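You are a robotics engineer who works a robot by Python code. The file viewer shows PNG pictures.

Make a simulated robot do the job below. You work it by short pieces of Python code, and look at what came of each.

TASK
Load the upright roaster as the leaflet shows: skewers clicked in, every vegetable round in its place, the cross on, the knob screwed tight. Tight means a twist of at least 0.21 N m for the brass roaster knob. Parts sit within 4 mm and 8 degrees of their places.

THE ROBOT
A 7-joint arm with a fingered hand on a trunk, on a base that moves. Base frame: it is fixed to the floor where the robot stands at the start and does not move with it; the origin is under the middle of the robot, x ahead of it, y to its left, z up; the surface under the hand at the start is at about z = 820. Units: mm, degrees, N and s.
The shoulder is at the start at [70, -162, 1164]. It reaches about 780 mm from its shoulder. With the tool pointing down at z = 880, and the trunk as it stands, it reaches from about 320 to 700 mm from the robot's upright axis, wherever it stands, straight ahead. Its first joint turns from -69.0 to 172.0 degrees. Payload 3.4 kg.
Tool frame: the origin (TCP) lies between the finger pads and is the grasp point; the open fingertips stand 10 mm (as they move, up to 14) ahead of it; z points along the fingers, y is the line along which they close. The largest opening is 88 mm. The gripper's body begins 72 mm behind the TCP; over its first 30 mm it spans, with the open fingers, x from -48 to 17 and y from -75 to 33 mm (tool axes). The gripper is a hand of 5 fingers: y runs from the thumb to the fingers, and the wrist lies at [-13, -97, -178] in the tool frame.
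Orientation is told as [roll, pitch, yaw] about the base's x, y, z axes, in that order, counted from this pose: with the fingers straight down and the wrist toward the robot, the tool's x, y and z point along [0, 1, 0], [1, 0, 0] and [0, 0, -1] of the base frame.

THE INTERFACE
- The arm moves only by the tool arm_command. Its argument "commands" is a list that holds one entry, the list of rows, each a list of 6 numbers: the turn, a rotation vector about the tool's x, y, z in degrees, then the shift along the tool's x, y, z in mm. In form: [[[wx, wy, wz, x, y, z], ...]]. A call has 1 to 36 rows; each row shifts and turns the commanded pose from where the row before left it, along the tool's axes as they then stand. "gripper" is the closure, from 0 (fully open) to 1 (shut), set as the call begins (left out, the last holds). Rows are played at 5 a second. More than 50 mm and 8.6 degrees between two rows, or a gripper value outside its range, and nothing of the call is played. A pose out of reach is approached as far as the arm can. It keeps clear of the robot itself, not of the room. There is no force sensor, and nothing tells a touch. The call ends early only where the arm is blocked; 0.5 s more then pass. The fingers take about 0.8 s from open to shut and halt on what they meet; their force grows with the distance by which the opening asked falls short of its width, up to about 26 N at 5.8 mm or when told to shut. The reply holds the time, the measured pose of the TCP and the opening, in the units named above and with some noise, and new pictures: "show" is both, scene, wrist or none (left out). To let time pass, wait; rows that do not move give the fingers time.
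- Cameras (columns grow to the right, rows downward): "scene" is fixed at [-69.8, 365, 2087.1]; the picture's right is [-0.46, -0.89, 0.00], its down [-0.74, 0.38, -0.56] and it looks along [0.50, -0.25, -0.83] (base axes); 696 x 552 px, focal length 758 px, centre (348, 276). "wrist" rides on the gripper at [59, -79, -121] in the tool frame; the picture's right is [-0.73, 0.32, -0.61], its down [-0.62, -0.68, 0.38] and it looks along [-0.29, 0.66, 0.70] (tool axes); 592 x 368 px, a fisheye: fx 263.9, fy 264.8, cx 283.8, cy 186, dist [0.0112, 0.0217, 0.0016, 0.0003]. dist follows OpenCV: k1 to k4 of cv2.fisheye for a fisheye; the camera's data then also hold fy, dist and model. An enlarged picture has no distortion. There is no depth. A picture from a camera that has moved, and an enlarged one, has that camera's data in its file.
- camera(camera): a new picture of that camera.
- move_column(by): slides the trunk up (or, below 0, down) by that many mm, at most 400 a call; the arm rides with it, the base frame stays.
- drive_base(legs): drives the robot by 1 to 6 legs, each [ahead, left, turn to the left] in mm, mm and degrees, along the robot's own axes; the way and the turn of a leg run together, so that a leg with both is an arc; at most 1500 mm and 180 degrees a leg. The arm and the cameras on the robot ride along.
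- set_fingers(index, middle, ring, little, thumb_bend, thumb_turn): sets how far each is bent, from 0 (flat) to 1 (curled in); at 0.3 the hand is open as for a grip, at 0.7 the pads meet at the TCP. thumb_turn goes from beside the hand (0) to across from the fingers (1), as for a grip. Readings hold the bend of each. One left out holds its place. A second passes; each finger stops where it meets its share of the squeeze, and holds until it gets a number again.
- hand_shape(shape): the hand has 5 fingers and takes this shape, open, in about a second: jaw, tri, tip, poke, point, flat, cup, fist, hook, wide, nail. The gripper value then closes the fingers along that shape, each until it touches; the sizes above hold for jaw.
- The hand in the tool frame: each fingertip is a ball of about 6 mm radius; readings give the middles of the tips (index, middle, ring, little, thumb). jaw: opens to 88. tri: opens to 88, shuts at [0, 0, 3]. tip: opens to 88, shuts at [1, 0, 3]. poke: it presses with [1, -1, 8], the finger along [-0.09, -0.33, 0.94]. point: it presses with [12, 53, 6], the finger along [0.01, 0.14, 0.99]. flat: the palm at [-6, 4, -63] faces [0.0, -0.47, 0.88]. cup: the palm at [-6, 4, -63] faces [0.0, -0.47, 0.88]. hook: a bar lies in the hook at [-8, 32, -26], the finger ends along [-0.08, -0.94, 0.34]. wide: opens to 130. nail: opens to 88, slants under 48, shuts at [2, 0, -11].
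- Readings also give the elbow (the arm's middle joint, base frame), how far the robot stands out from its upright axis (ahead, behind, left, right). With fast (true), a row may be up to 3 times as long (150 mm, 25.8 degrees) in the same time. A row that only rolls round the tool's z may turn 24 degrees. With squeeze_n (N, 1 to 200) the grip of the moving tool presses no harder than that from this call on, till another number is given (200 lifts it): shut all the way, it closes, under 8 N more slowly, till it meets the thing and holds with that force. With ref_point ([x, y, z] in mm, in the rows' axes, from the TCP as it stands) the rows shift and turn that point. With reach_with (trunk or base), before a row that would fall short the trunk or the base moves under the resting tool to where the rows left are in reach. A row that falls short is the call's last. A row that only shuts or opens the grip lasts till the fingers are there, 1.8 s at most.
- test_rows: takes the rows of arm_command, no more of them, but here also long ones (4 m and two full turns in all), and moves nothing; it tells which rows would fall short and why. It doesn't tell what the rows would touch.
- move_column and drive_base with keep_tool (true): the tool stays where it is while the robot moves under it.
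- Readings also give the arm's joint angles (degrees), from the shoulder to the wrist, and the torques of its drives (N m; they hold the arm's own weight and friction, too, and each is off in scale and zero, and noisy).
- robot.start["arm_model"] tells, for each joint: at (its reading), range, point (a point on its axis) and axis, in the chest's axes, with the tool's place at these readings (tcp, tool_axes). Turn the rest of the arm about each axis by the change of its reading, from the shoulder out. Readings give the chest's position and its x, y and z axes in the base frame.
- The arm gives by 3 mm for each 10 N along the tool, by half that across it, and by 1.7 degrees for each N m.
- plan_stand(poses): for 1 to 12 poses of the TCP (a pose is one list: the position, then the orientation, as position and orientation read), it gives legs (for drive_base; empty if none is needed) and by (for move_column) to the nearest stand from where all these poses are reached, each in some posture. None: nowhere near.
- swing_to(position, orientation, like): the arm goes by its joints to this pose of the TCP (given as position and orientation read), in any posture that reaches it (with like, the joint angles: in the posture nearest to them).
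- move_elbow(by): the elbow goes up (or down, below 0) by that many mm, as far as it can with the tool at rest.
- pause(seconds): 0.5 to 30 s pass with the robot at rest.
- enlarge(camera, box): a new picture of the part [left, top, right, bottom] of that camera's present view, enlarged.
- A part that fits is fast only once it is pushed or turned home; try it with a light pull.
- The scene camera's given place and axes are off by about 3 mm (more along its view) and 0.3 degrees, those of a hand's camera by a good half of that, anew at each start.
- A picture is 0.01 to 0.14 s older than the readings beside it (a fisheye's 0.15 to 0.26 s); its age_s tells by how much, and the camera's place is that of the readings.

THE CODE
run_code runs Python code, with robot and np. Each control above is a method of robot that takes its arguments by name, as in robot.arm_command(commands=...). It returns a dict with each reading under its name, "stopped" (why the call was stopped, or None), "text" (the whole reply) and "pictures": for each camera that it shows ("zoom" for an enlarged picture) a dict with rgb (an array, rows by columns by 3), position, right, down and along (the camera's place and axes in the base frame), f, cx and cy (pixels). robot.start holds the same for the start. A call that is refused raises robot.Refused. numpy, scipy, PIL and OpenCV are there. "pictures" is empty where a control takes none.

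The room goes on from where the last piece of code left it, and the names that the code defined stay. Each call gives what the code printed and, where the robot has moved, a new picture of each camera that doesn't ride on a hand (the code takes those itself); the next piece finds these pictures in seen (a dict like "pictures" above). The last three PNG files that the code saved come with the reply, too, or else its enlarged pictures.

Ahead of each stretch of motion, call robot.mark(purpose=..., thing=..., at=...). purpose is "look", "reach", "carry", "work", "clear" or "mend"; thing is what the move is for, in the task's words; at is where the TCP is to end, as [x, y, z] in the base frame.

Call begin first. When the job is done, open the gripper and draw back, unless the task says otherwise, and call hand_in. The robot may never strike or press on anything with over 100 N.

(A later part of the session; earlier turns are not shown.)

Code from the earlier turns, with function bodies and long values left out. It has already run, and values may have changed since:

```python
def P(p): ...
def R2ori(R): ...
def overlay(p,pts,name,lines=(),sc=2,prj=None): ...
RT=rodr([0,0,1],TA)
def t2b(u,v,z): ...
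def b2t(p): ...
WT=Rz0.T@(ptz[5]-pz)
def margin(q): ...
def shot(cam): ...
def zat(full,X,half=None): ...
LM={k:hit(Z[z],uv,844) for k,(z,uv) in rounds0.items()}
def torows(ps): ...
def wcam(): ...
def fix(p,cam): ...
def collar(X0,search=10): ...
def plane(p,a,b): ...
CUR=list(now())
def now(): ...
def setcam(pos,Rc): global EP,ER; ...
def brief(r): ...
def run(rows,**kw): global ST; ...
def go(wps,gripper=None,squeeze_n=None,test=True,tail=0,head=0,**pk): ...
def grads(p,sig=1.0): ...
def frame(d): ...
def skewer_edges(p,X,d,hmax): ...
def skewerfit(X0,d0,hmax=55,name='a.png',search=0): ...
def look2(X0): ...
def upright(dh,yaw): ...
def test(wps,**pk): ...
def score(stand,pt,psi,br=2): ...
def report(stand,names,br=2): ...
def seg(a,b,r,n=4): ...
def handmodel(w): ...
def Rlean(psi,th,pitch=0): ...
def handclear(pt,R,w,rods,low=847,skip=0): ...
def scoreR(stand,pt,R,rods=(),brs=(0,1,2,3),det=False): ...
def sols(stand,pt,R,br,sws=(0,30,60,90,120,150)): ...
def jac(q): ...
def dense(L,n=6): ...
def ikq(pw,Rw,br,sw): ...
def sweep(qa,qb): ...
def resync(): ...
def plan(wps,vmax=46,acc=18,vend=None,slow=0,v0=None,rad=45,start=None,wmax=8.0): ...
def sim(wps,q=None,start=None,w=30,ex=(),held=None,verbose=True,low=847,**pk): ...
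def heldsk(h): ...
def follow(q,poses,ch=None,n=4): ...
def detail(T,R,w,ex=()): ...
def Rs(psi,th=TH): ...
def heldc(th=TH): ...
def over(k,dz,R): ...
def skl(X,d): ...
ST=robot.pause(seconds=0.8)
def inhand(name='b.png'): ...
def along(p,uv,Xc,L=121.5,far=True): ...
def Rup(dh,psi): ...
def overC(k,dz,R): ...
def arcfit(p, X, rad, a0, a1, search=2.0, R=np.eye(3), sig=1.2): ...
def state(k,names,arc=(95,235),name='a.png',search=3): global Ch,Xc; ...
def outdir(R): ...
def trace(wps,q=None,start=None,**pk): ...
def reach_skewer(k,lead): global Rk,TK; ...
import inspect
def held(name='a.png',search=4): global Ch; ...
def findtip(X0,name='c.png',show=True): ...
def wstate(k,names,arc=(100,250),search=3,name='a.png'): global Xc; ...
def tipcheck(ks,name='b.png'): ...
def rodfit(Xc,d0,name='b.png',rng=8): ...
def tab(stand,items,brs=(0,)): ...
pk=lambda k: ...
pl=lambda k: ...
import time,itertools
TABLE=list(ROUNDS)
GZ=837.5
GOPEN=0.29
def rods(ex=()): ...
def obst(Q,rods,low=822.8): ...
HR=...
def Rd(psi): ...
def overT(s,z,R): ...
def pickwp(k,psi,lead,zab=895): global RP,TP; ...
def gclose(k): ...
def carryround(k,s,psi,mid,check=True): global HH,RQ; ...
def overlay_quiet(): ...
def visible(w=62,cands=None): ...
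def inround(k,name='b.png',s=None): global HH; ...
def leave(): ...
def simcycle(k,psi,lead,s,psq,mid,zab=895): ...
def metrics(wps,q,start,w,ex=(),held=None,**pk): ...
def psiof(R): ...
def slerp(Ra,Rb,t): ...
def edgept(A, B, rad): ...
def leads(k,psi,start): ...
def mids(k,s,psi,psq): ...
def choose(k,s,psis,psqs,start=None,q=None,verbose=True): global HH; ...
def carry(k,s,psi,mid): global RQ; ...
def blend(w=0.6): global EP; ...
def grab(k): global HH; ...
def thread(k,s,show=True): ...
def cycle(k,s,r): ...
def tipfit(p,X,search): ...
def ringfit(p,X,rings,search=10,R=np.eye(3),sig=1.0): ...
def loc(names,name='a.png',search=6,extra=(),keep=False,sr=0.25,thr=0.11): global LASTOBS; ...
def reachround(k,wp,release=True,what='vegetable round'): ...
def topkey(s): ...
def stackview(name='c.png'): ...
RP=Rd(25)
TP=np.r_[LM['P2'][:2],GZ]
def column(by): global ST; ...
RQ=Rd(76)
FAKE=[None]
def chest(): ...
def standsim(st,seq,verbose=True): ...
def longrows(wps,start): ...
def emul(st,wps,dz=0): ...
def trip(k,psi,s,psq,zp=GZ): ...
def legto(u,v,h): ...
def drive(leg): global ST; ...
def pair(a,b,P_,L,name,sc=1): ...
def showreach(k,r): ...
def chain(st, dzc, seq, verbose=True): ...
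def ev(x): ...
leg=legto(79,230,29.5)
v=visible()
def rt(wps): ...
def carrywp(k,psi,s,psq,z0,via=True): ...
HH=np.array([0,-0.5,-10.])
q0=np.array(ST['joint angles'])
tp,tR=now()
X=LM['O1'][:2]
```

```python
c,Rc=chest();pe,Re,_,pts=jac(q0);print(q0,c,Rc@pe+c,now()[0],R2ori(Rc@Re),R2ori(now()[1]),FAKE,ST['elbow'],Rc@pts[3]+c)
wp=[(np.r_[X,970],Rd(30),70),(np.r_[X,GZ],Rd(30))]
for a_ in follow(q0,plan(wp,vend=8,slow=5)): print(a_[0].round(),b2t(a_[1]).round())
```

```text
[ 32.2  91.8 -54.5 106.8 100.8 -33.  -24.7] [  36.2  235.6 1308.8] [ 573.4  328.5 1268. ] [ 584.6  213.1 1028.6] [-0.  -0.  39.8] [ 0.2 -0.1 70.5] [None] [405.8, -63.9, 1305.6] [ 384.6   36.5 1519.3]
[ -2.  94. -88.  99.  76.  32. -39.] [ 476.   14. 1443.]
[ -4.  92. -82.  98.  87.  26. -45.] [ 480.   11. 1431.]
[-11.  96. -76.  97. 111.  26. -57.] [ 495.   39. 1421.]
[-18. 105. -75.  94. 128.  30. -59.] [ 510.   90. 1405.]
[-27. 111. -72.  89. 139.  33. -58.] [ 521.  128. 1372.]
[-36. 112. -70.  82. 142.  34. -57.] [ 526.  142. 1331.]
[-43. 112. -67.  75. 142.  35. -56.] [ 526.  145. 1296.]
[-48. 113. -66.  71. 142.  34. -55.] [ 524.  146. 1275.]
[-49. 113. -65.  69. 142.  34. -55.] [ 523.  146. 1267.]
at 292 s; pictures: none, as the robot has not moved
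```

```python
q0=np.array(robot.start['arm_model']['at']);qn=np.array(ST['joint angles'])
c,Rc=chest();pe,Re,_,pts=jac(qn);print(Rc@pe+c,now()[0],R2ori(Rc@Re),R2ori(now()[1]))
for psi,psq,zab in ((33,-15,935),(25,-10,935),(40,0,935),(30,-25,935),(33,-15,1000)):
    wp=pickwp('O1',psi,[],zab=zab);m1=metrics(wp,qn,now(),62,vend=8,slow=5);cw=carrywp('O1',psi,'S',psq,GZ,False);m2=metrics(cw,m1['q'],m1['pose'],38,['O1'],HR,acc=15,vend=8,slow=4)
    m3=metrics([(overT('S',947,Rd(psq)),Rd(psq))],m2['q'],m2['pose'],62,['S'])
    print(psi,psq,m1['mar'].round(),m1['dq'].round(),m1['q'].round(),m1['hc'].round()[-4:],'|',m2['n'],m2['mar'].round(),m2['dq'].round(),m2['hc'].min().round(),m2['sc'][:-2].min().round(),m2['q'].round(),m3['hc'].min().round())
```

```text
[ 583.7  215.1 1029.4] [ 584.6  213.1 1028.6] [ 0.3 -0.2 70.4] [ 0.2 -0.1 70.5]
33 -15 37.0 18.0 [ 30.  52. -56.  77.  41. -32.  30.] [51. 15.  6.  6.] | 16 23.0 17.0 21.0 23.0 [  58.  123. -116.   90.   -7.    4.  119.] 14.0
25 -10 35.0 19.0 [ 29.  51. -55.  79.  31. -37.  44.] [49. 15.  6.  6.] | 16 23.0 15.0 21.0 23.0 [  62.  123. -117.   87.  -11.    9.  117.] 14.0
40 0 37.0 14.0 [ 31.  52. -58.  74.  53. -28.  15.] [50. 15.  6.  6.] | 16 24.0 18.0 21.0 23.0 [  59.  121. -119.   82.   10.   19.   91.] 11.0
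30 -25 37.0 17.0 [ 29.  51. -56.  77.  37. -33.  36.] [41. 12.  6.  6.] | 16 24.0 16.0 21.0 23.0 [  50.  121. -113.   94.   -8.   -4.  132.] 16.0
33 -15 32.0 17.0 [ 30.  52. -57.  77.  41. -31.  30.] [55. 17.  6.  6.] | 16 23.0 17.0 21.0 23.0 [  58.  123. -116.   90.   -7.    4.  119.] 14.0
at 292 s; pictures: none, as the robot has not moved
```

```python
def carry4(k,s,cw):
    global RQ
    RQ=cw[-1][1];TABLE.remove(k)
    robot.mark(purpose='carry',thing='vegetable round',at=overT(s,948,RQ).round().tolist())
    go(cw,acc=15,tail=2,vend=8,slow=4);blend(0.5)
    v=visible(44);print(v);loc(v,search=5);inround(k,s=s)
reachround('O1',pickwp('O1',35,[],zab=950),release=False);stackview()
tp,tR=now();c=tR.T@(LM['O1']-tp);assert np.abs(c-[0,0,-9.5]).max()<5
grab('O1');cw=carrywp('O1',35,'S',-15,GZ,False);cw[0]=(now()[0]+[0,0,70],now()[1],30)
carry4('O1','S',cw)
```

```text
t 294.3 stop None read-exp [1.4 1.1 0.1] ori [0.1, 0.2, 45.4] w 62.0 q [29.9, 51.6, -55.4, 75.9, 44.5, -31.4, 24.7] tq [8.24, 7.58, 4.22, 2.23, -0.01, 0.47, -0.04] cz 1307.5
['O1']
  n 1 max res 0.01 true tcp [628.51 324.9  837.95] [ 0.   -0.02 45.41] vs expected [0.33 1.14 0.4 ] EP [-2.19 -0.2   1.35]
round top in tool [-0.4 -1.9 -8.5]
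gS3 [-0.1 -1.4] v0.18  yW3 [-1.1  0.9] v0.25  oN3 [-0.8 -0.1] v0.17  pE3 [1.1 0. ] v0.15  
t 295.8 stop None read-exp [ 0.   0.  -0.2] ori [0.2, 0.2, 45.4] w 38.3 q [29.8, 51.6, -55.4, 75.9, 44.5, -31.4, 24.7] tq [8.56, 6.95, 4.37, 2.25, -0.05, 0.44, -0.01] cz 1307.5
[[8.6, 25.4, 2.1], [-6.5, 24.5, 3.2], [-20.9, -6.3, -53.0], [-30.0, -5.8, -57.5], [1.3, -28.1, 3.0]]
t 300.4 stop None read-exp [-2.  -1.9 -0.3] ori [0.2, 0.3, -4.9] w 37.5 q [56.3, 122.9, -115.5, 90.4, -1.3, 4.2, 114.7] tq [-2.76, 8.24, 3.32, -1.64, 0.0, -0.25, -0.04] cz 1305.9
['TW', 'Q', 'gS3', 'yW3', 'TN', 'oN3', 'c0']
  n 7 max res 0.31 true tcp [ 530.09 -190.65 1003.27] [-0.09  0.1  -4.59] vs expected [-1.15 -1.12  0.56] EP [-2.11 -0.65  1.87]
wrist hole in tool [ 1.7 -1.2 -9.6] v 0.27 | scene v 0.14 s 1.02 tri [-1.9  4.2 -1.8] e 0.37
 hole - tip [-2.  -0.2  6.7]
at 300 s; pictures: scene, c.png, a.png, b.png
```

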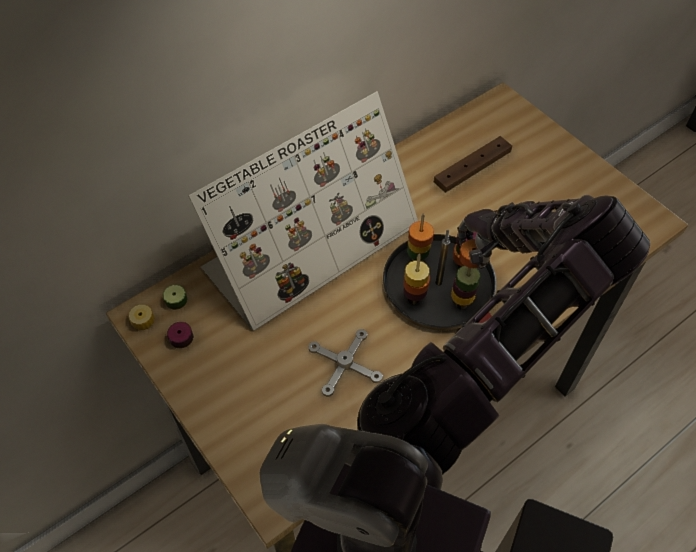

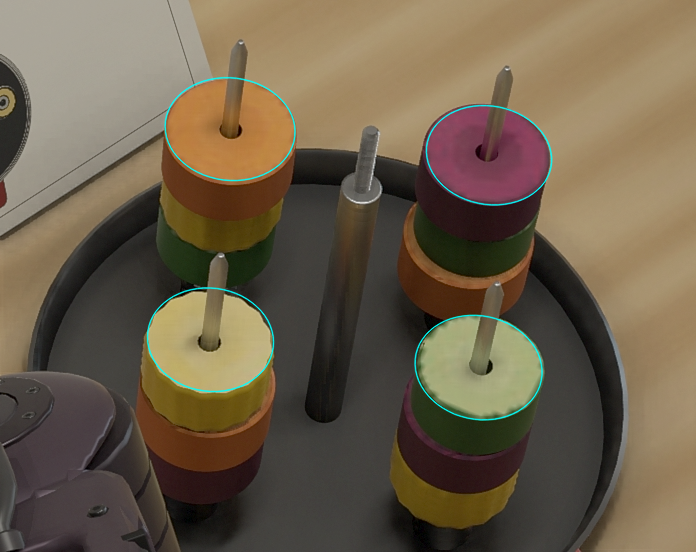

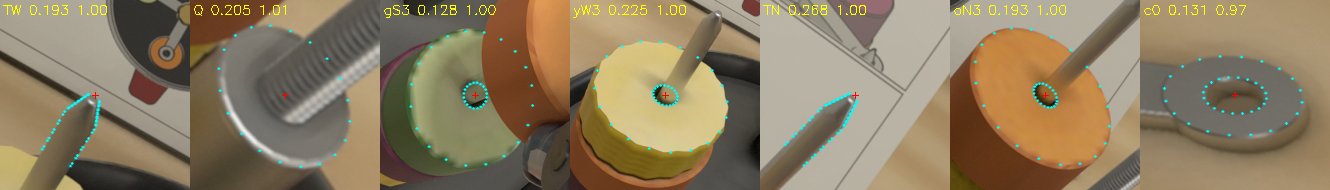

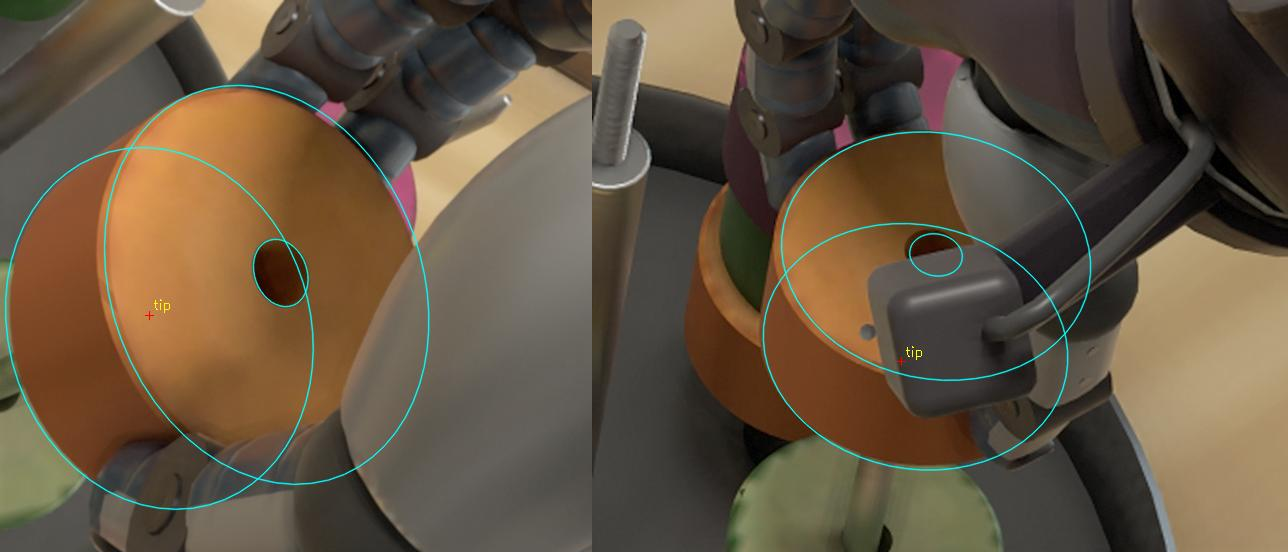

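```python
thread('O1','S')
def reachwp(k,psi,zend=GZ,zab=935):
    global RP,TP
    tp,tR=now();RP=Rd(psi);TP=np.r_[LM[k][:2],GZ];V=t2b(655,120,1010);E_,t=edgept(V,tp,125)
    w=[(np.r_[tp[:2],1024],tR,22),(np.r_[E_,1024],slerp(tR,RP,0.2),50),(V,slerp(tR,RP,0.75),60)]
    return w+([(np.r_[LM[k][:2],zab],RP,40),(TP,RP)] if zend==GZ else [(np.r_[LM[k][:2],zend],RP)])
def evaltrip(k,psi,s,psq,zend=GZ):
    global HH
    HH=np.array([0,-0.5,-10.]);wp=reachwp(k,psi,zend);m1=metrics(wp,np.array(ST['joint angles']),now(),62,vend=8,slow=5)
    cw=carrywp(k,psi,s,psq,zend);m2=metrics(cw,m1['q'],m1['pose'],38,[k],HR,acc=15,vend=8,slow=4);end=[(overT(s,947,Rd(psq)),Rd(psq))];m3=metrics(end,m2['q'],m2['pose'],62,[s])
    print(psi,psq,'reach n%d mar %.0f dq %.0f hc %.0f/%.0f arm %.0f'%(m1['n'],m1['mar'],m1['dq'],m1['hc'][2:-3].min(),m1['hc'][-3:].min(),m1['ac']),m1['q'].round(),'| carry n%d mar %.0f dq %.0f hc %.0f held %.0f'%(m2['n'],m2['mar'],m2['dq'],m2['hc'].min(),m2['sc'][:-2].min()),m2['q'].round(),'| thr %.0f'%m3['hc'].min(),rt(wp+cw+end)[:60])
for psi,psq in ((25,-15),(15,-15),(25,-25),(15,-25),(25,20)): evaltrip('P1',psi,'N',psq)
```

```text
t 302.1 stop None read-exp [-0.2  1.4  0.3] ori [0.0, -0.2, -4.9] w 37.4 q [73.5, 118.9, -129.9, 84.4, -2.2, 1.9, 110.3] tq [-3.36, 2.6, 3.07, -1.11, 0.12, -0.06, 0.03] cz 1305.3
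25 -15 reach n19 mar 0 dq 104 hc 24/7 arm 119 [ 41.  40. -52.  45.  59. -30.   5.] | carry n17 mar 30 dq 15 hc 21 held 23 [-19. 106. -63.  65.  56.  19.  89.] | thr 13 every row is in reach
15 -15 reach n19 mar 16 dq 19 hc 24/7 arm 129 [ 35.  36. -35.  49.  36. -38.  20.] | carry n17 mar 17 dq 25 hc 21 held 23 [  0. 104. -72.  65.  31.  15. 106.] | thr 13 every row is in reach
25 -25 reach n19 mar 0 dq 104 hc 24/7 arm 119 [ 41.  40. -52.  45.  59. -30.   5.] | carry n17 mar 28 dq 15 hc 21 held 23 [-19. 108. -62.  69.  61.  10.  92.] | thr 18 every row is in reach
15 -25 reach n19 mar 16 dq 19 hc 24/7 arm 129 [ 35.  36. -35.  49.  36. -38.  20.] | carry n17 mar 15 dq 22 hc 21 held 23 [ -8. 106. -66.  69.  37.   7. 111.] | thr 18 every row is in reach
25 20 reach n19 mar 0 dq 104 hc 24/7 arm 119 [ 41.  40. -52.  45.  59. -30.   5.] | carry n17 mar 0 dq 33 hc 21 held 23 [ 106.   97. -147.   37.  164.  -50.  -80.] | thr 15 would fall short: row 11 (row 11: the arm is stretched; shor
at 302 s; pictures: scene, c.png
```

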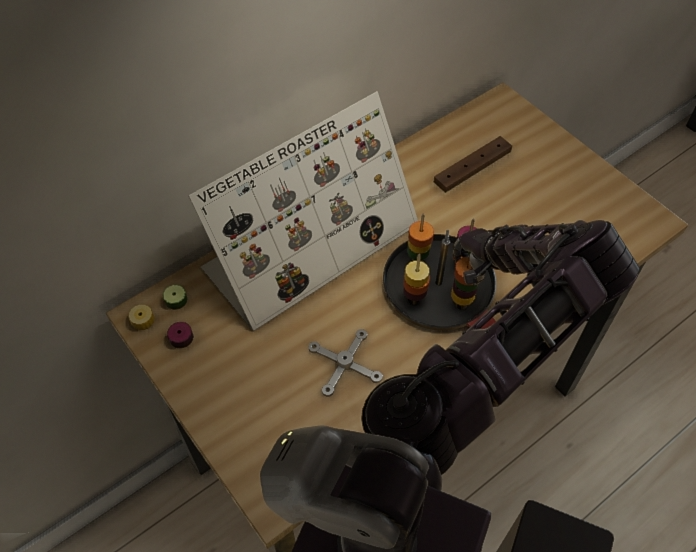

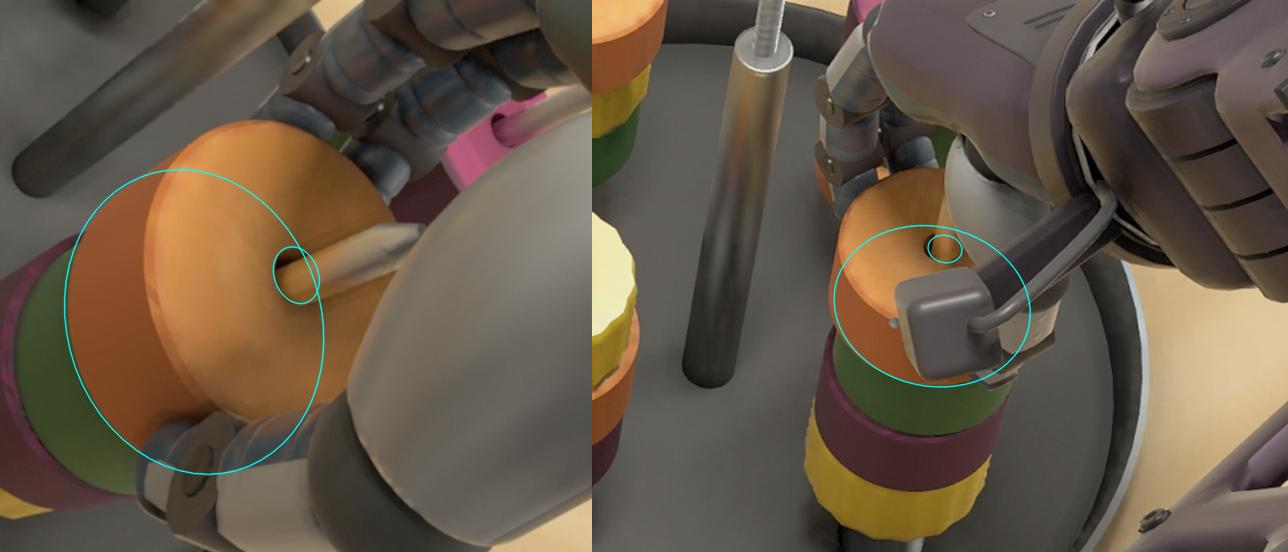

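```python
def smin(wps,q,start,**pk):
    o=follow(q,plan(wps,start=start,**pk),n=3);Q=np.array([q]+[a[0] for a in o]);return min(np.linalg.svd(jac(a)[2],compute_uv=False)[-1] for a in Q),np.abs(np.diff(Q,axis=0)).max(),margin(Q).min(),len(o),Q[-1]
def reachwp(k,psi,zend=GZ,zab=935,uv=(655,120),f=(0.2,0.75),zv_=1010):
    global RP,TP
    tp,tR=now();RP=Rd(psi);TP=np.r_[LM[k][:2],GZ];V=t2b(*uv,zv_);E_,t=edgept(V,tp,125);p0_=psiof(tR)
    w=[(np.r_[tp[:2],1024],tR,22),(np.r_[E_,1024],Rd(p0_+(psi-p0_)*f[0]),50),(V,Rd(p0_+(psi-p0_)*f[1]),60)]
    return w+([(np.r_[LM[k][:2],zab],RP,40),(TP,RP)] if zend==GZ else [(np.r_[LM[k][:2],zend],RP)])
def bestreach(k,psis,zend=GZ):
    qn=np.array(ST['joint angles']);res=[]
    for psi,uv,f,z_ in itertools.product(psis,((655,120),(690,130),(615,110)),((0,0.4),(0.2,0.75),(0.5,1.0),(-0.2,0.2)),(1010,1040)):
        s_,dq,mg,n,qe=smin(reachwp(k,psi,zend,935,uv,f,z_),qn,now(),vend=8,slow=5);res.append((dq-0.3*min(mg,20)-0.2*s_+n*0.5,psi,uv,f,z_,round(s_),round(dq),round(mg),n,qe.round()))
    res.sort(key=lambda r:r[0])
    for r in res[:4]: print(r[1:])
    return res[0]
b_=bestreach('P1',(15,25))
```

```text
(15, (615, 110), (0.2, 0.75), 1010, 42, 14, 17, 19, array([ 38.,  38., -45.,  49.,  40., -35.,  25.]))
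(15, (655, 120), (0, 0.4), 1010, 41, 14, 14, 19, array([ 38.,  38., -46.,  49.,  40., -35.,  26.]))
(15, (615, 110), (0, 0.4), 1010, 39, 14, 15, 19, array([ 40.,  40., -53.,  49.,  43., -33.,  29.]))
(15, (690, 130), (-0.2, 0.2), 1010, 42, 12, 8, 19, array([ 38.,  38., -45.,  49.,  40., -35.,  25.]))
at 302 s; pictures: none, as the robot has not moved
```

```python
def carrywp(k,psi,s,psq,z0,uv=(655,120),f=(0.25,0.8),zv_=1005,start=None):
    R=Rd(psq);X=LM[k][:2] if start is None else start[0][:2];V=t2b(*uv,zv_);w=[(np.r_[X,z0+70],Rd(psi),30)] if z0<900 else []
    E_,t=edgept(V,LM['s'+s],125)
    return w+[(V,Rd(psi+(psq-psi)*f[0]),60),(np.r_[E_,1028],Rd(psi+(psq-psi)*f[1]),50),(overT(s,1028 if s=='E' else 1019,R),R,14),(overT(s,1003,R),R)]
def bestcarry(k,psi,s,psqs,z0):
    qn=np.array(ST['joint angles']);res=[]
    for psq,uv,f in itertools.product(psqs,((655,120),(690,130),(615,110)),((0,0.6),(0.25,0.8),(0.6,1.0),(1,1.2))):
        cw=carrywp(k,psi,s,psq,z0,uv,f,start=now());end=[(overT(s,947,Rd(psq)),Rd(psq))]
        s_,dq,mg,n,qe=smin(cw+end,qn,now(),acc=15);res.append((dq-0.3*min(mg,20)-0.2*s_+n*0.5,psq,uv,f,round(s_),round(dq),round(mg),n,qe.round(),cw))
    res.sort(key=lambda r:r[0])
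    for r in res[:3]:
        m=metrics(r[-1],qn,now(),38,[k],HR,acc=15,vend=8,slow=4);print(r[1:-1],'hc %.0f held %.0f arm %.0f'%(m['hc'].min(),m['sc'][:-2].min(),m['ac']))
    m=metrics(res[0][-1],qn,now(),38,[k],HR,acc=15,vend=8,slow=4);assert m['hc'].min()>12 and m['sc'][:-2].min()>10 and m['ac']>40
    return res[0][-1]
wp=reachwp('P1',15,GZ,935,(615,110),(0.2,0.75),1010);m=metrics(wp,np.array(ST['joint angles']),now(),62,vend=8,slow=5);print(m['hc'].round())
reachround('P1',wp);stackview()
tp,tR=now();c=tR.T@(LM['P1']-tp);assert np.abs(c-[0,0,-9.5]).max()<5
grab('P1');cw=bestcarry('P1',15,'N',(-15,-25,-35),GZ)
```

```text
[  5.  20.  25.  33.  40.  75. 108. 142. 156. 143. 127. 106.  88.  69.  69.  53.  16.   7.   7.]
t 303.4 stop None read-exp [ 0.9  0.8 -2.5] ori [0.2, -0.1, -4.8] w 64.9 q [73.9, 118.9, -130.2, 84.4, -2.3, 1.9, 110.2] tq [-3.52, 3.93, 3.52, -1.36, 0.06, -0.16, 0.0] cz 1304.2
t 308.2 stop None read-exp [ 3.2  0.4 -2.6] ori [0.2, -0.3, 25.2] w 64.8 q [36.7, 36.7, -40.5, 48.5, 38.0, -35.8, 23.3] tq [10.29, 6.4, 3.16, 3.02, -0.02, 0.46, 0.01] cz 1306.9
['P1', 'Y1']
  n 2 max res 0.10 true tcp [718.44 326.97 836.62] [ 0.05 -0.16 25.23] vs expected [1.75 2.55 0.42] EP [-1.66  1.57  2.72]
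round top in tool [ -1.   -4.2 -10.1]
oS4 [1.1 0. ] v0.18  yW3 [-1.   0.9] v0.25  oN3 [-0.8 -0.1] v0.17  pE3 [1.  0.1] v0.15  
t 309.1 stop None read-exp [-0.6  1.8  0.8] ori [0.2, -0.3, 25.2] w 38.0 q [35.4, 37.6, -40.1, 51.0, 37.1, -36.6, 24.9] tq [10.79, 5.77, 2.92, 2.73, -0.01, 0.5, -0.04] cz 1306.9
[[7.0, 26.1, 3.7], [-8.5, 23.0, 3.1], [-20.8, -6.4, -46.5], [-31.3, -7.1, -52.5], [0.3, -27.5, 3.3]]
(-15, (690, 130), (0, 0.6), 16, 13, 24, 18, array([-24.,  95., -51.,  56.,  44.,  16.,  93.])) hc 20 held 23 arm 133
(-15, (690, 130), (0.25, 0.8), 16, 13, 20, 18, array([-13.,  94., -60.,  56.,  39.,  15.,  97.])) hc 20 held 23 arm 133
(-25, (690, 130), (0, 0.6), 10, 13, 24, 18, array([-22.,  96., -52.,  61.,  50.,   6.,  95.])) hc 20 held 23 arm 133
at 309 s; pictures: scene, a.png, c.png
```

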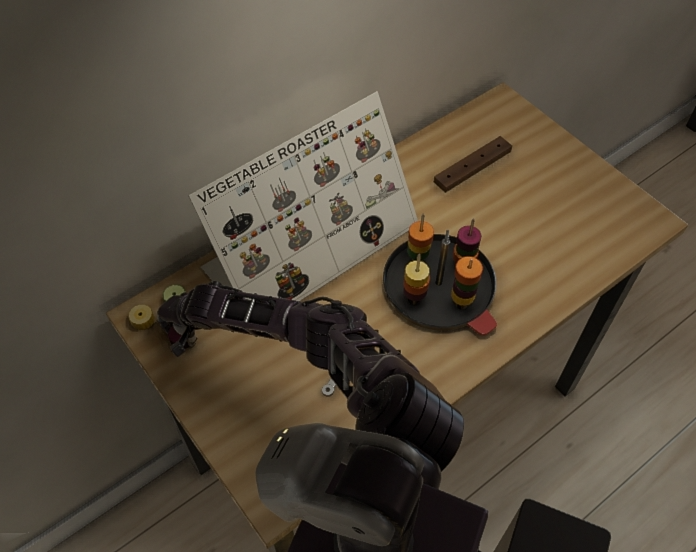

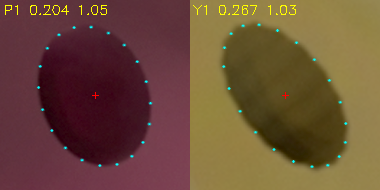

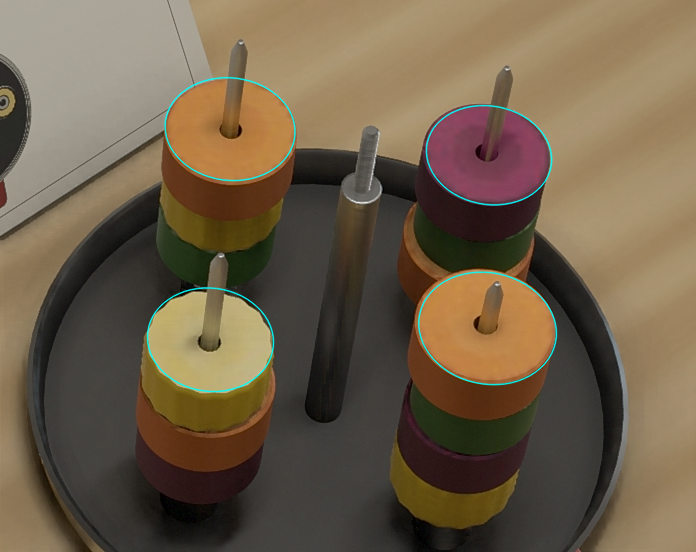

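```python
carry4('P1','N',cw)
```

```text
t 313.9 stop None read-exp [1.4 0.7 3.5] ori [-0.1, 0.2, -4.7] w 35.8 q [-19.0, 106.8, -63.7, 66.1, 58.8, 19.0, 87.1] tq [2.79, 15.56, 1.03, -3.36, 0.17, 0.0, -0.01] cz 1307.5
['TW', 'Q', 'yW3', 'oN3']
  drop TW 0.94
  n 3 max res 0.07 true tcp [ 661.54 -167.63 1005.35] [-0.1  -0.04 -4.58] vs expected [-1.14 -3.17  1.45] EP [-3.56 -3.13  1.55]
wrist hole in tool [  1.7  -2.  -11.1] v 0.25 | scene v 0.13 s 0.99 tri [  5.6  -7.1 -18.2] e 0.30
 hole - tip [-1.3 -1.2 10.3]
at 314 s; pictures: scene, a.png, b.png
```

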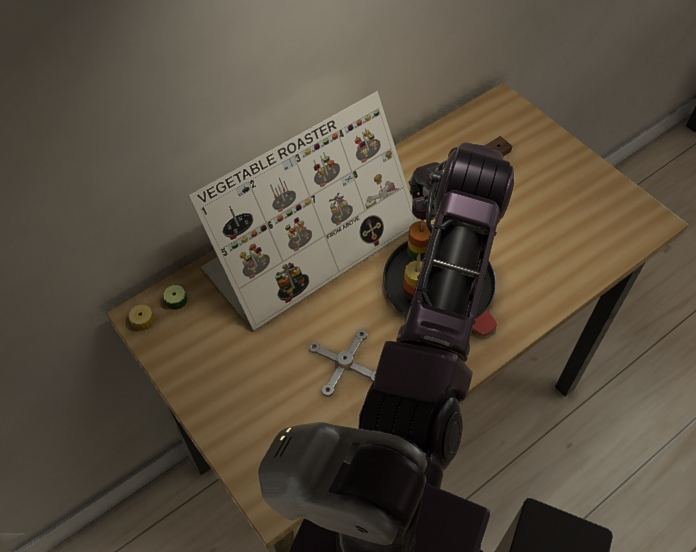

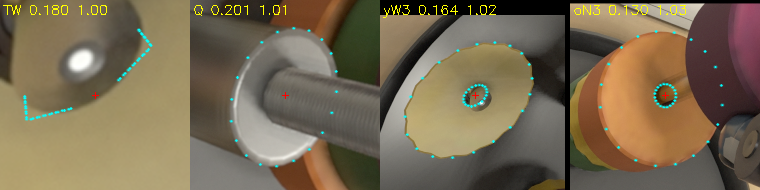

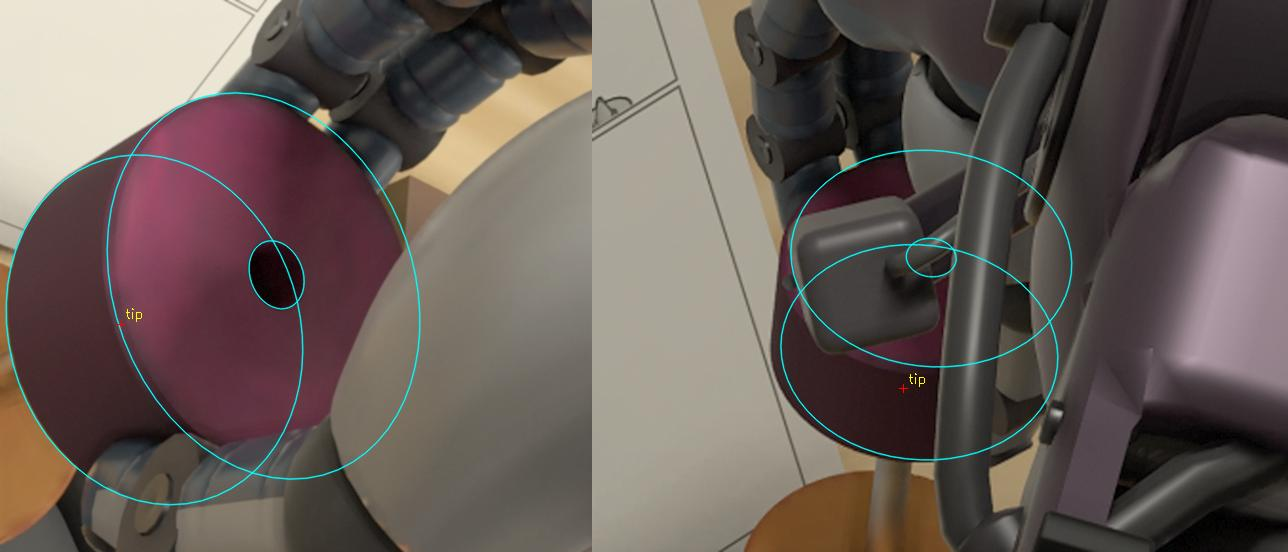

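```python
CUR[0]=CUR[0]+[0.4,0.7,0]
thread('P1','N')
for ps in (5,17,25):
    print(ps,[round(handclear(np.r_[b2t(LM['G1'])[:2],z],RT.T@Rd(ps),62,rods(['G1']),800,18)) for z in (837.5,900,950,1000)],[scoreR((79,230,29.5,1306-col),(*b2t(LM['G1'])[:2],GZ),RT.T@Rd(ps),(),(0,),True)[0] for col in (60,100,130,163)])
b_=bestreach('G1',(8,17),zend=975)
```

```text
t 315.5 stop None read-exp [-0.5 -2.9  0.2] ori [0.2, -0.1, -4.7] w 35.8 q [-25.4, 95.3, -50.1, 56.8, 46.3, 15.7, 92.1] tq [0.97, 11.99, 1.11, -2.71, 0.0, 0.01, 0.01] cz 1306.0
5 [24, 27, 33, 35] [-99, 7, 15, 22]
17 [8, 16, 24, 32] [-99, 2, 10, 17]
25 [-2, 9, 17, 29] [-99, -99, 4, 11]
(8, (655, 120), (0.5, 1.0), 1010, 16, 16, 23, 17, array([ 58.,  43., -51.,  41.,  52., -48.,  19.]))
(8, (690, 130), (0.5, 1.0), 1010, 16, 16, 18, 17, array([ 55.,  40., -38.,  41.,  44., -51.,  15.]))
(17, (690, 130), (0.2, 0.75), 1010, 16, 17, 22, 17, array([ 57.,  41., -41.,  37.,  56., -48.,  -1.]))
(8, (690, 130), (0.2, 0.75), 1010, 16, 16, 17, 17, array([ 56.,  41., -44.,  41.,  48., -49.,  17.]))
at 316 s; pictures: scene, c.png
```

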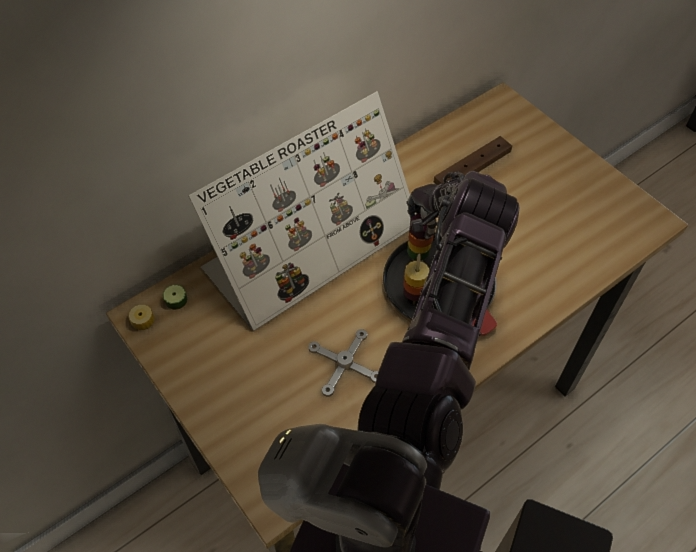

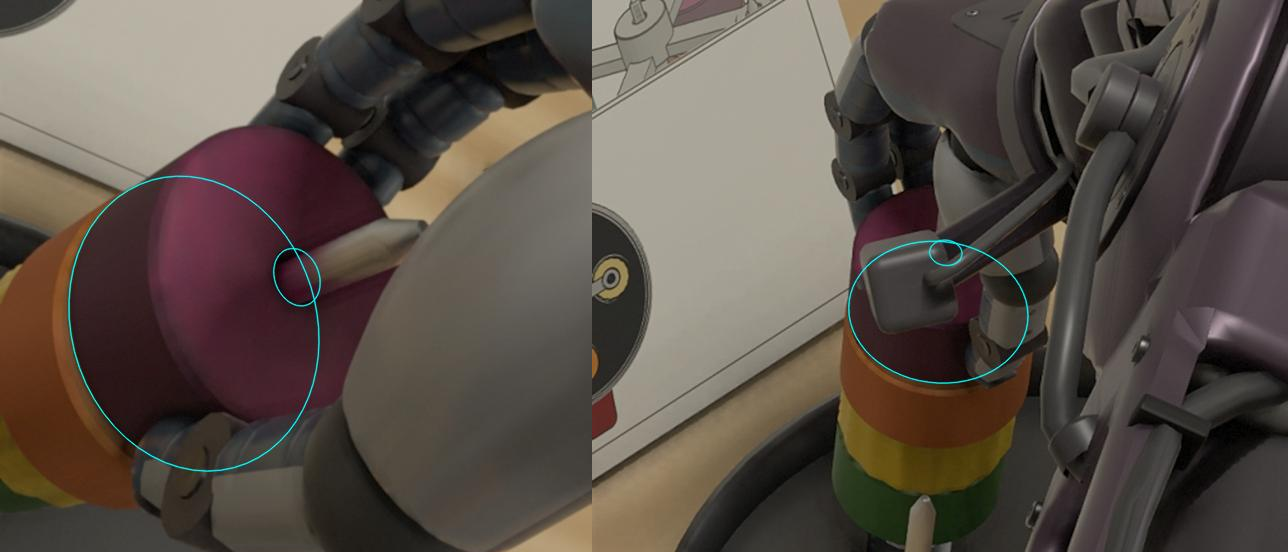

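```python
def farpick(k,psi,uv,f,z_,zend):
    wp=reachwp(k,psi,zend,935,uv,f,z_);m=metrics(wp,np.array(ST['joint angles']),now(),62,vend=8,slow=5);print(m['hc'].round(),m['ac'].round(),m['dq'].round(),m['q'].round());assert m['hc'][2:].min()>14
    W_=b2t(m['pose'][0]+m['pose'][1]@WT);E_=b2t(chest()[1]@jac(m['q'])[3][3]+chest()[0]);dz=zend-GZ
    ac=obst(np.array([[*(E_*t+W_*(1-t)-[0,0,dz]),45 if t>0 else 58] for t in np.linspace(0,1,7)]),rods()).min();print('arm clearance when lowered',ac,E_.round());assert ac>20
    rows=torows(plan(wp,vend=8,slow=4));t=robot.test_rows(commands=[rows])['text'];assert 'every row is in reach' in t,t
    robot.mark(purpose='clear',thing='vegetable round',at=np.round(wp[0][0]).tolist());run([[0]*6],gripper=GOPEN)
    robot.mark(purpose='reach',thing='vegetable round',at=TP.round().tolist());run(rows+[[0]*6]*2);blend(0.5)
    v=visible();v=v if k in v else [k]+v;print(v);loc(v,search=8,thr=0.08);tp,tR=now();c=tR.T@(LM[k]-tp);print(c);stackview()
    if np.abs(c[:2]).max()>3.5: go([(np.r_[LM[k][:2],tp[2]-8],RP)],acc=8);tp,tR=now()
    column(float(GZ-tp[2]));blend(0.4);loc([k],search=7,thr=0.08);tp,tR=now();print(tR.T@(LM[k]-tp))
    p=zat(shot('wrist'),tp,75);overlay(p,{k:LM[k]},'b.png',[],sc=1)
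farpick('G1',4,(655,120),(0.5,1.0),1010,980)
```

```text
[  4.  19.  41.  46.  64.  97. 106. 102.  97.  93.  85.  70.  50.  28.  31.  34.  35.] 126.0 16.0 [ 60.  44. -55.  43.  50. -49.  27.]
arm clearance when lowered 22.266385104931842 [ 500.   54. 1200.]
t 317.7 stop None read-exp [-1.8  0.5 -4. ] ori [0.2, 0.0, -4.6] w 60.9 q [-25.0, 95.1, -50.6, 57.0, 47.0, 15.6, 91.2] tq [2.42, 14.86, 1.21, -2.92, 0.21, 0.05, -0.03] cz 1307.1
t 322.4 stop None read-exp [-1.8  0.3 -1.9] ori [0.3, 0.1, 14.5] w 60.9 q [58.8, 44.5, -54.8, 45.7, 49.8, -49.2, 28.1] tq [11.98, 4.97, 3.56, 2.06, -0.08, 0.49, -0.03] cz 1308.1
['Y1', 'G1']
  n 2 max res 0.04 true tcp [798.03 307.26 979.09] [ 0.07  0.02 14.49] vs expected [-1.46  3.2   0.04] EP [-2.37  2.26  1.99]
[ -4.    1.5 132.5]
oS4 [1.1 0. ] v0.18  yW3 [-1.   0.9] v0.25  pN4 [0.6 0.1] v0.17  pE3 [1.  0.1] v0.16  
t 323.2 stop None read-exp [ 0.3  0.2 -0. ] ori [0.3, 0.1, 14.5] w 60.9 q [58.5, 43.7, -54.5, 43.1, 50.6, -47.6, 26.2] tq [12.61, 4.24, 3.45, 1.87, -0.05, 0.51, -0.02] cz 1308.1
t 325.5 stop None read-exp [-0.6 -0.2  1.9] ori [0.3, 0.1, 14.5] w 60.9 q [59.1, 44.1, -56.5, 43.2, 51.7, -47.1, 26.8] tq [12.03, 4.44, 3.41, 1.74, -0.04, 0.51, -0.06] cz 1173.9
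  n 1 max res 0.01 true tcp [801.41 301.47 839.02] [-0.02 -0.02 14.39] vs expected [ 1.02 -1.16  1.16] EP [-0.79 -0.03  1.62]
[ 2.6 -0.4 -7.6]
at 326 s; pictures: scene, c.png, a.png, b.png
```

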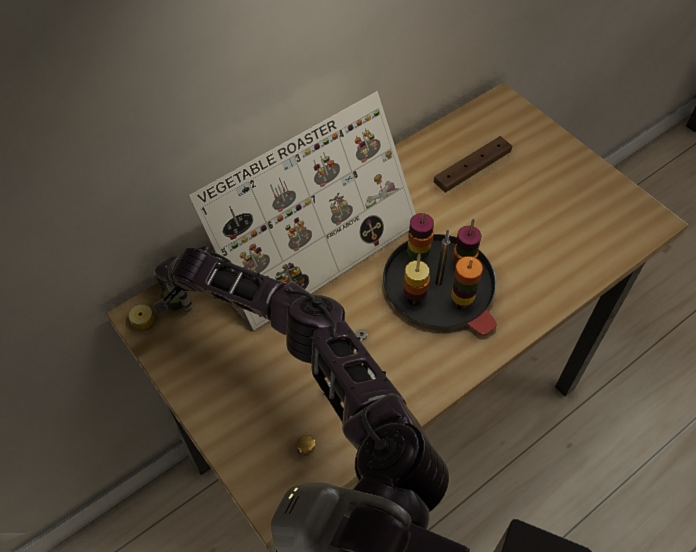

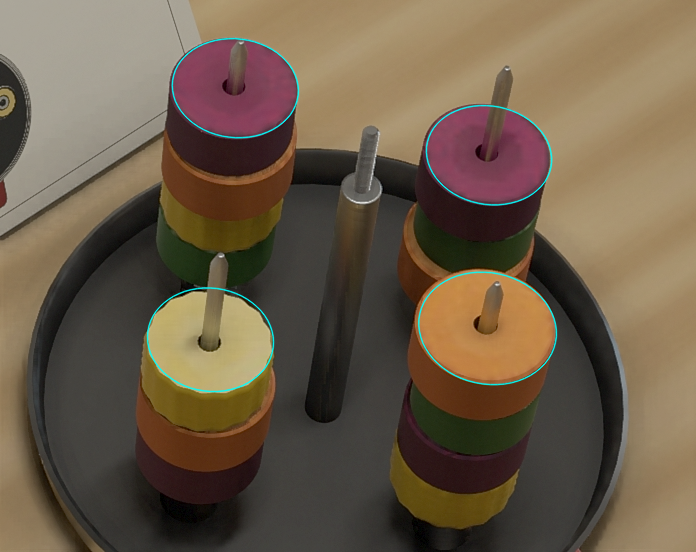

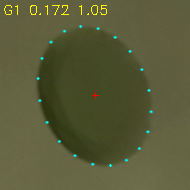

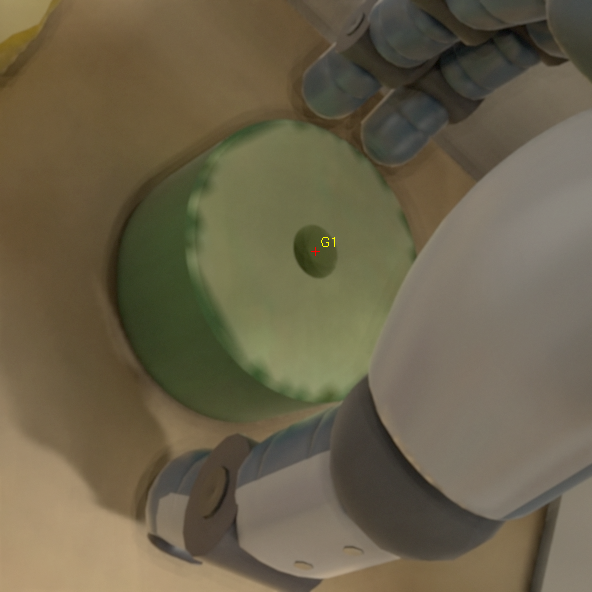

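```python
grab('G1')
robot.mark(purpose='carry',thing='vegetable round',at=overT('W',948,Rd(-15)).round().tolist())
column(138.);blend(0.5)
cw=bestcarry('G1',4,'W',(-25,-15,-5),now()[0][2])
carry4('G1','W',cw)
```

```text
t 326.5 stop None read-exp [ 1.7  0.5 -0.4] ori [0.3, 0.1, 14.5] w 36.3 q [59.2, 43.9, -56.5, 43.2, 51.4, -47.2, 27.2] tq [12.03, 4.43, 3.33, 2.09, -0.12, 0.48, 0.0] cz 1173.8
[[6.9, 24.2, 4.0], [-8.4, 23.5, 3.2], [-21.1, -6.2, -46.8], [-30.0, -7.3, -52.8], [-0.5, -25.8, 2.9]]
t 328.7 stop None read-exp [ 0.3  2.3 -1.9] ori [0.3, 0.1, 14.5] w 34.9 q [59.3, 44.0, -57.2, 43.4, 51.7, -47.1, 27.6] tq [13.14, 5.14, 3.55, 2.35, -0.14, 0.37, 0.04] cz 1312.0
(-15, (690, 130), (0, 0.6), 36, 15, 23, 16, array([  67.,  110., -122.,   90.,   18.,  -10.,   97.])) hc 20 held 24 arm 133
(-15, (690, 130), (0.25, 0.8), 37, 15, 20, 16, array([  66.,  109., -122.,   90.,   15.,  -10.,  101.])) hc 20 held 24 arm 133
(-5, (655, 120), (0.25, 0.8), 38, 16, 21, 16, array([  68.,  109., -124.,   86.,   20.,   -0.,   87.])) hc 20 held 24 arm 133
t 332.9 stop None read-exp [ 0.7 -2.   0.7] ori [-0.2, 0.2, -4.5] w 34.2 q [45.4, 115.2, -101.1, 96.6, 31.0, -8.7, 89.7] tq [-0.11, 9.45, 3.55, -1.41, -0.07, -0.07, 0.03] cz 1312.7
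['yW3', 'c0']
  n 2 max res 0.02 true tcp [ 585.37 -115.93 1003.66] [-0.11  0.01 -4.58] vs expected [ 0.14 -3.21  0.31] EP [-2.03 -3.03  0.96]
wrist hole in tool [ 1.5 -0.1 -8.6] v 0.25 | scene v 0.12 s 1.05 tri [ 0.   0.2 -5.9] e 1.31
 hole - tip [ 1.5 -2.8  6.1]
at 333 s; pictures: scene, a.png, b.png
```

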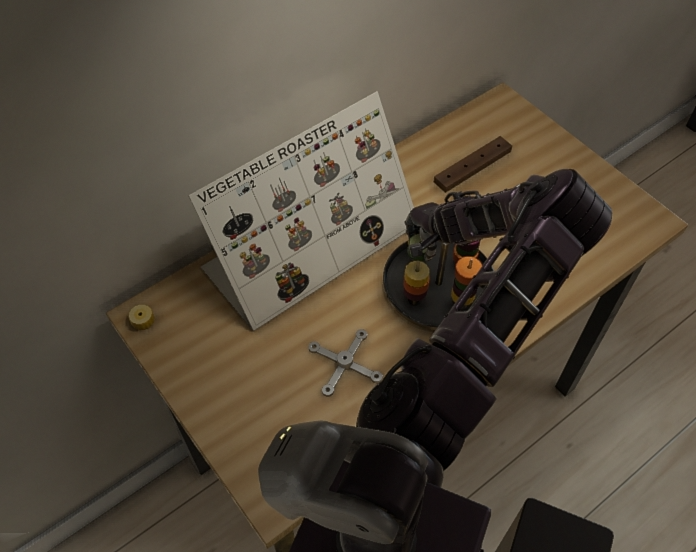

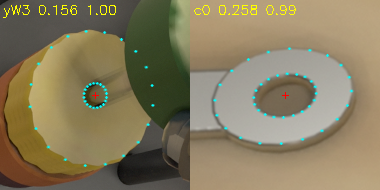

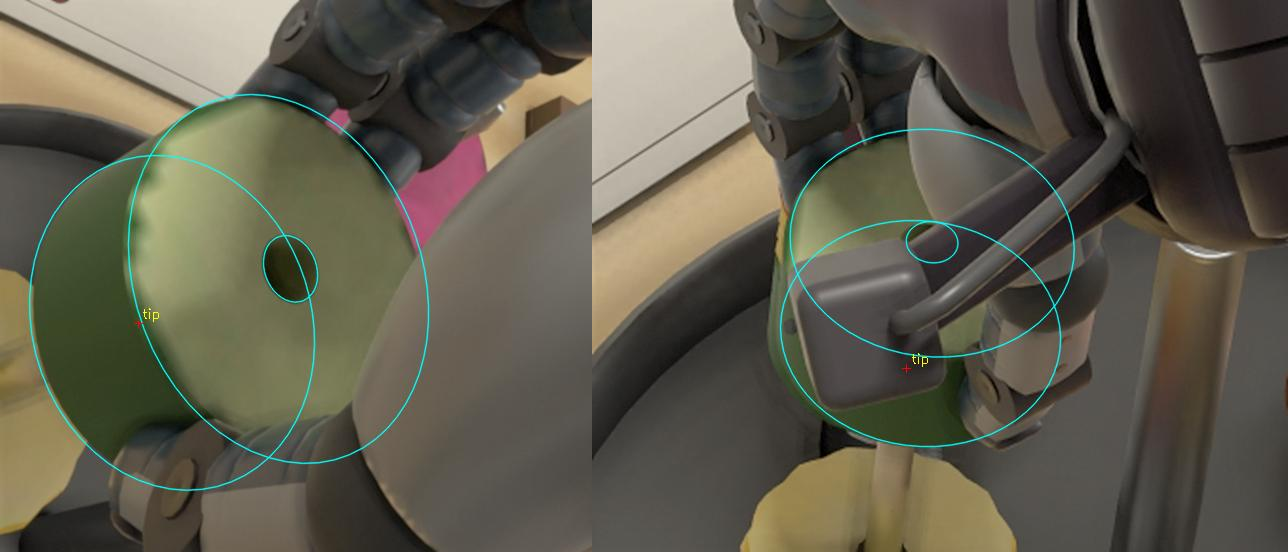

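```python
CUR[0]=CUR[0]+1.5*np.array([0.46,0.89,0])
thread('G1','W')
for ps in (0,10,20):
    print(ps,[round(handclear(np.r_[b2t(LM['Y1'])[:2],z],RT.T@Rd(ps),62,rods(['Y1']),800,18)) for z in (837.5,900,950,1000)],[scoreR((79,230,29.5,1312-col),(*b2t(LM['Y1'])[:2],GZ),RT.T@Rd(ps),(),(0,),True)[0] for col in (100,130,163)])
b_=bestreach('Y1',(5,15),zend=990)
```

```text
t 334.5 stop None read-exp [-0.5 -1.3 -1.8] ori [0.3, -0.2, -4.6] w 34.1 q [69.0, 110.5, -122.5, 91.5, 20.9, -11.1, 93.4] tq [-0.44, 3.68, 3.0, 0.48, 0.01, 0.29, 0.06] cz 1312.4
0 [28, 91, 110, 110] [1, 9, 16]
10 [28, 91, 101, 108] [1, 8, 15]
20 [28, 84, 91, 100] [-99, 5, 12]
(5, (655, 120), (0.5, 1.0), 1010, 36, 15, 21, 17, array([ 65.,  35., -63.,  39.,  48., -50.,  33.]))
(5, (655, 120), (0.2, 0.75), 1010, 36, 15, 19, 17, array([ 67.,  36., -67.,  39.,  51., -49.,  35.]))
(5, (690, 130), (0.5, 1.0), 1010, 34, 16, 20, 16, array([ 64.,  35., -58.,  39.,  45., -51.,  32.]))
(5, (690, 130), (0.2, 0.75), 1010, 36, 16, 19, 16, array([ 66.,  35., -64.,  39.,  49., -49.,  34.]))
at 335 s; pictures: scene, c.png
```

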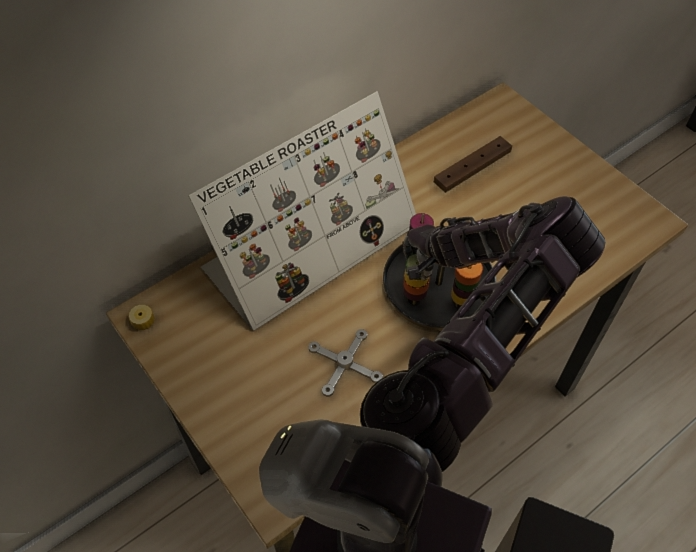

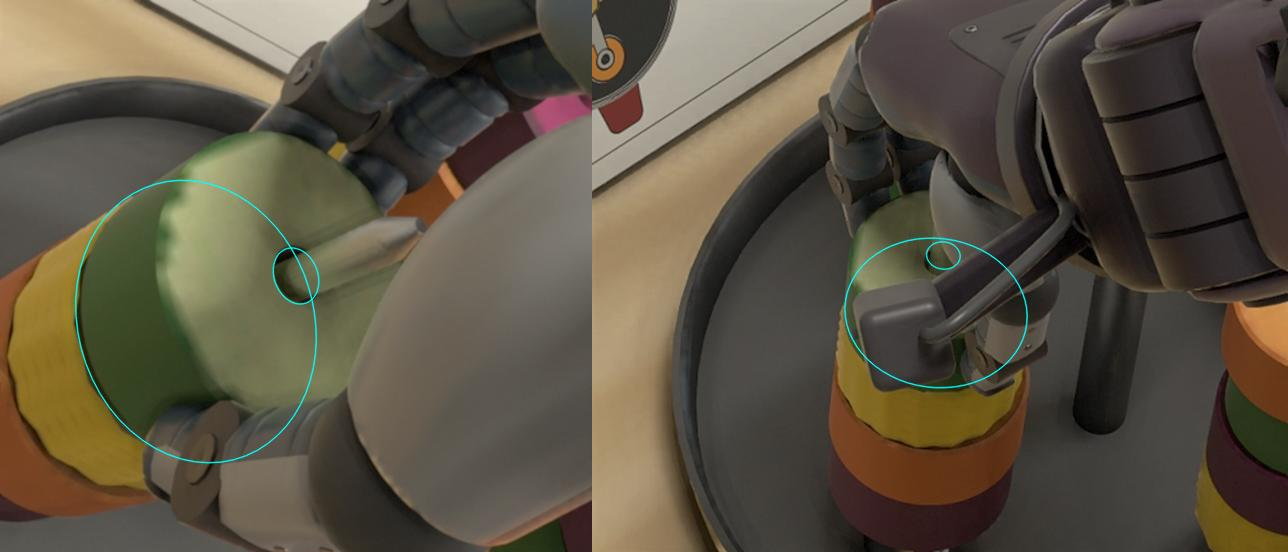

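```python
_fp=inspect.getsource(farpick).replace("np.abs(c[:2]).max()>3.5","np.abs(c[:2]).max()>5");exec(_fp)
farpick('Y1',5,(655,120),(0.5,1.0),1010,995)
```

```text
[  6.  27.  47.  67.  94. 127. 130. 118. 106.  93.  83.  79.  70.  81.  97. 106. 109.] 161.0 15.0 [ 65.  36. -62.  40.  48. -51.  34.]
arm clearance when lowered 87.56898539417995 [ 510.  100. 1215.]
t 336.0 stop None read-exp [-0.9  2.  -2.3] ori [0.3, -0.1, -4.6] w 63.9 q [68.9, 110.5, -122.5, 91.5, 21.0, -11.0, 93.4] tq [-1.0, 5.22, 3.63, -0.98, -0.06, -0.02, -0.01] cz 1311.6
t 340.6 stop None read-exp [-0.3 -0.4 -1.9] ori [0.1, 0.0, 15.5] w 64.0 q [64.0, 36.6, -59.3, 43.1, 45.7, -52.1, 34.2] tq [13.18, 3.58, 3.32, 2.5, -0.2, 0.34, 0.04] cz 1312.9
['Y1']
  n 1 max res 0.00 true tcp [786.19 378.   994.01] [ 0.02 -0.01 15.41] vs expected [ 0.26  0.92 -0.04] EP [-1.41  0.3   1.91]
[ -0.7  -0.4 147.1]
oS4 [1.1 0. ] v0.18  gW4 [-1.2  1. ] v0.24  pN4 [0.6 0.1] v0.17  pE3 [1.  0.1] v0.16  
t 343.1 stop None read-exp [-1.1  0.7  4.1] ori [0.1, 0.0, 15.5] w 64.0 q [64.9, 37.1, -61.9, 43.4, 47.3, -51.6, 35.1] tq [13.27, 2.49, 3.4, 1.76, -0.08, 0.49, -0.06] cz 1155.5
  n 1 max res 0.00 true tcp [785.85 377.1  839.22] [ 0.01 -0.02 15.4 ] vs expected [ 0.26 -0.74  0.44] EP [-0.65 -1.3  -0.48]
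[ 0.1  0.2 -7.6]
at 343 s; pictures: scene, c.png, a.png, b.png
```

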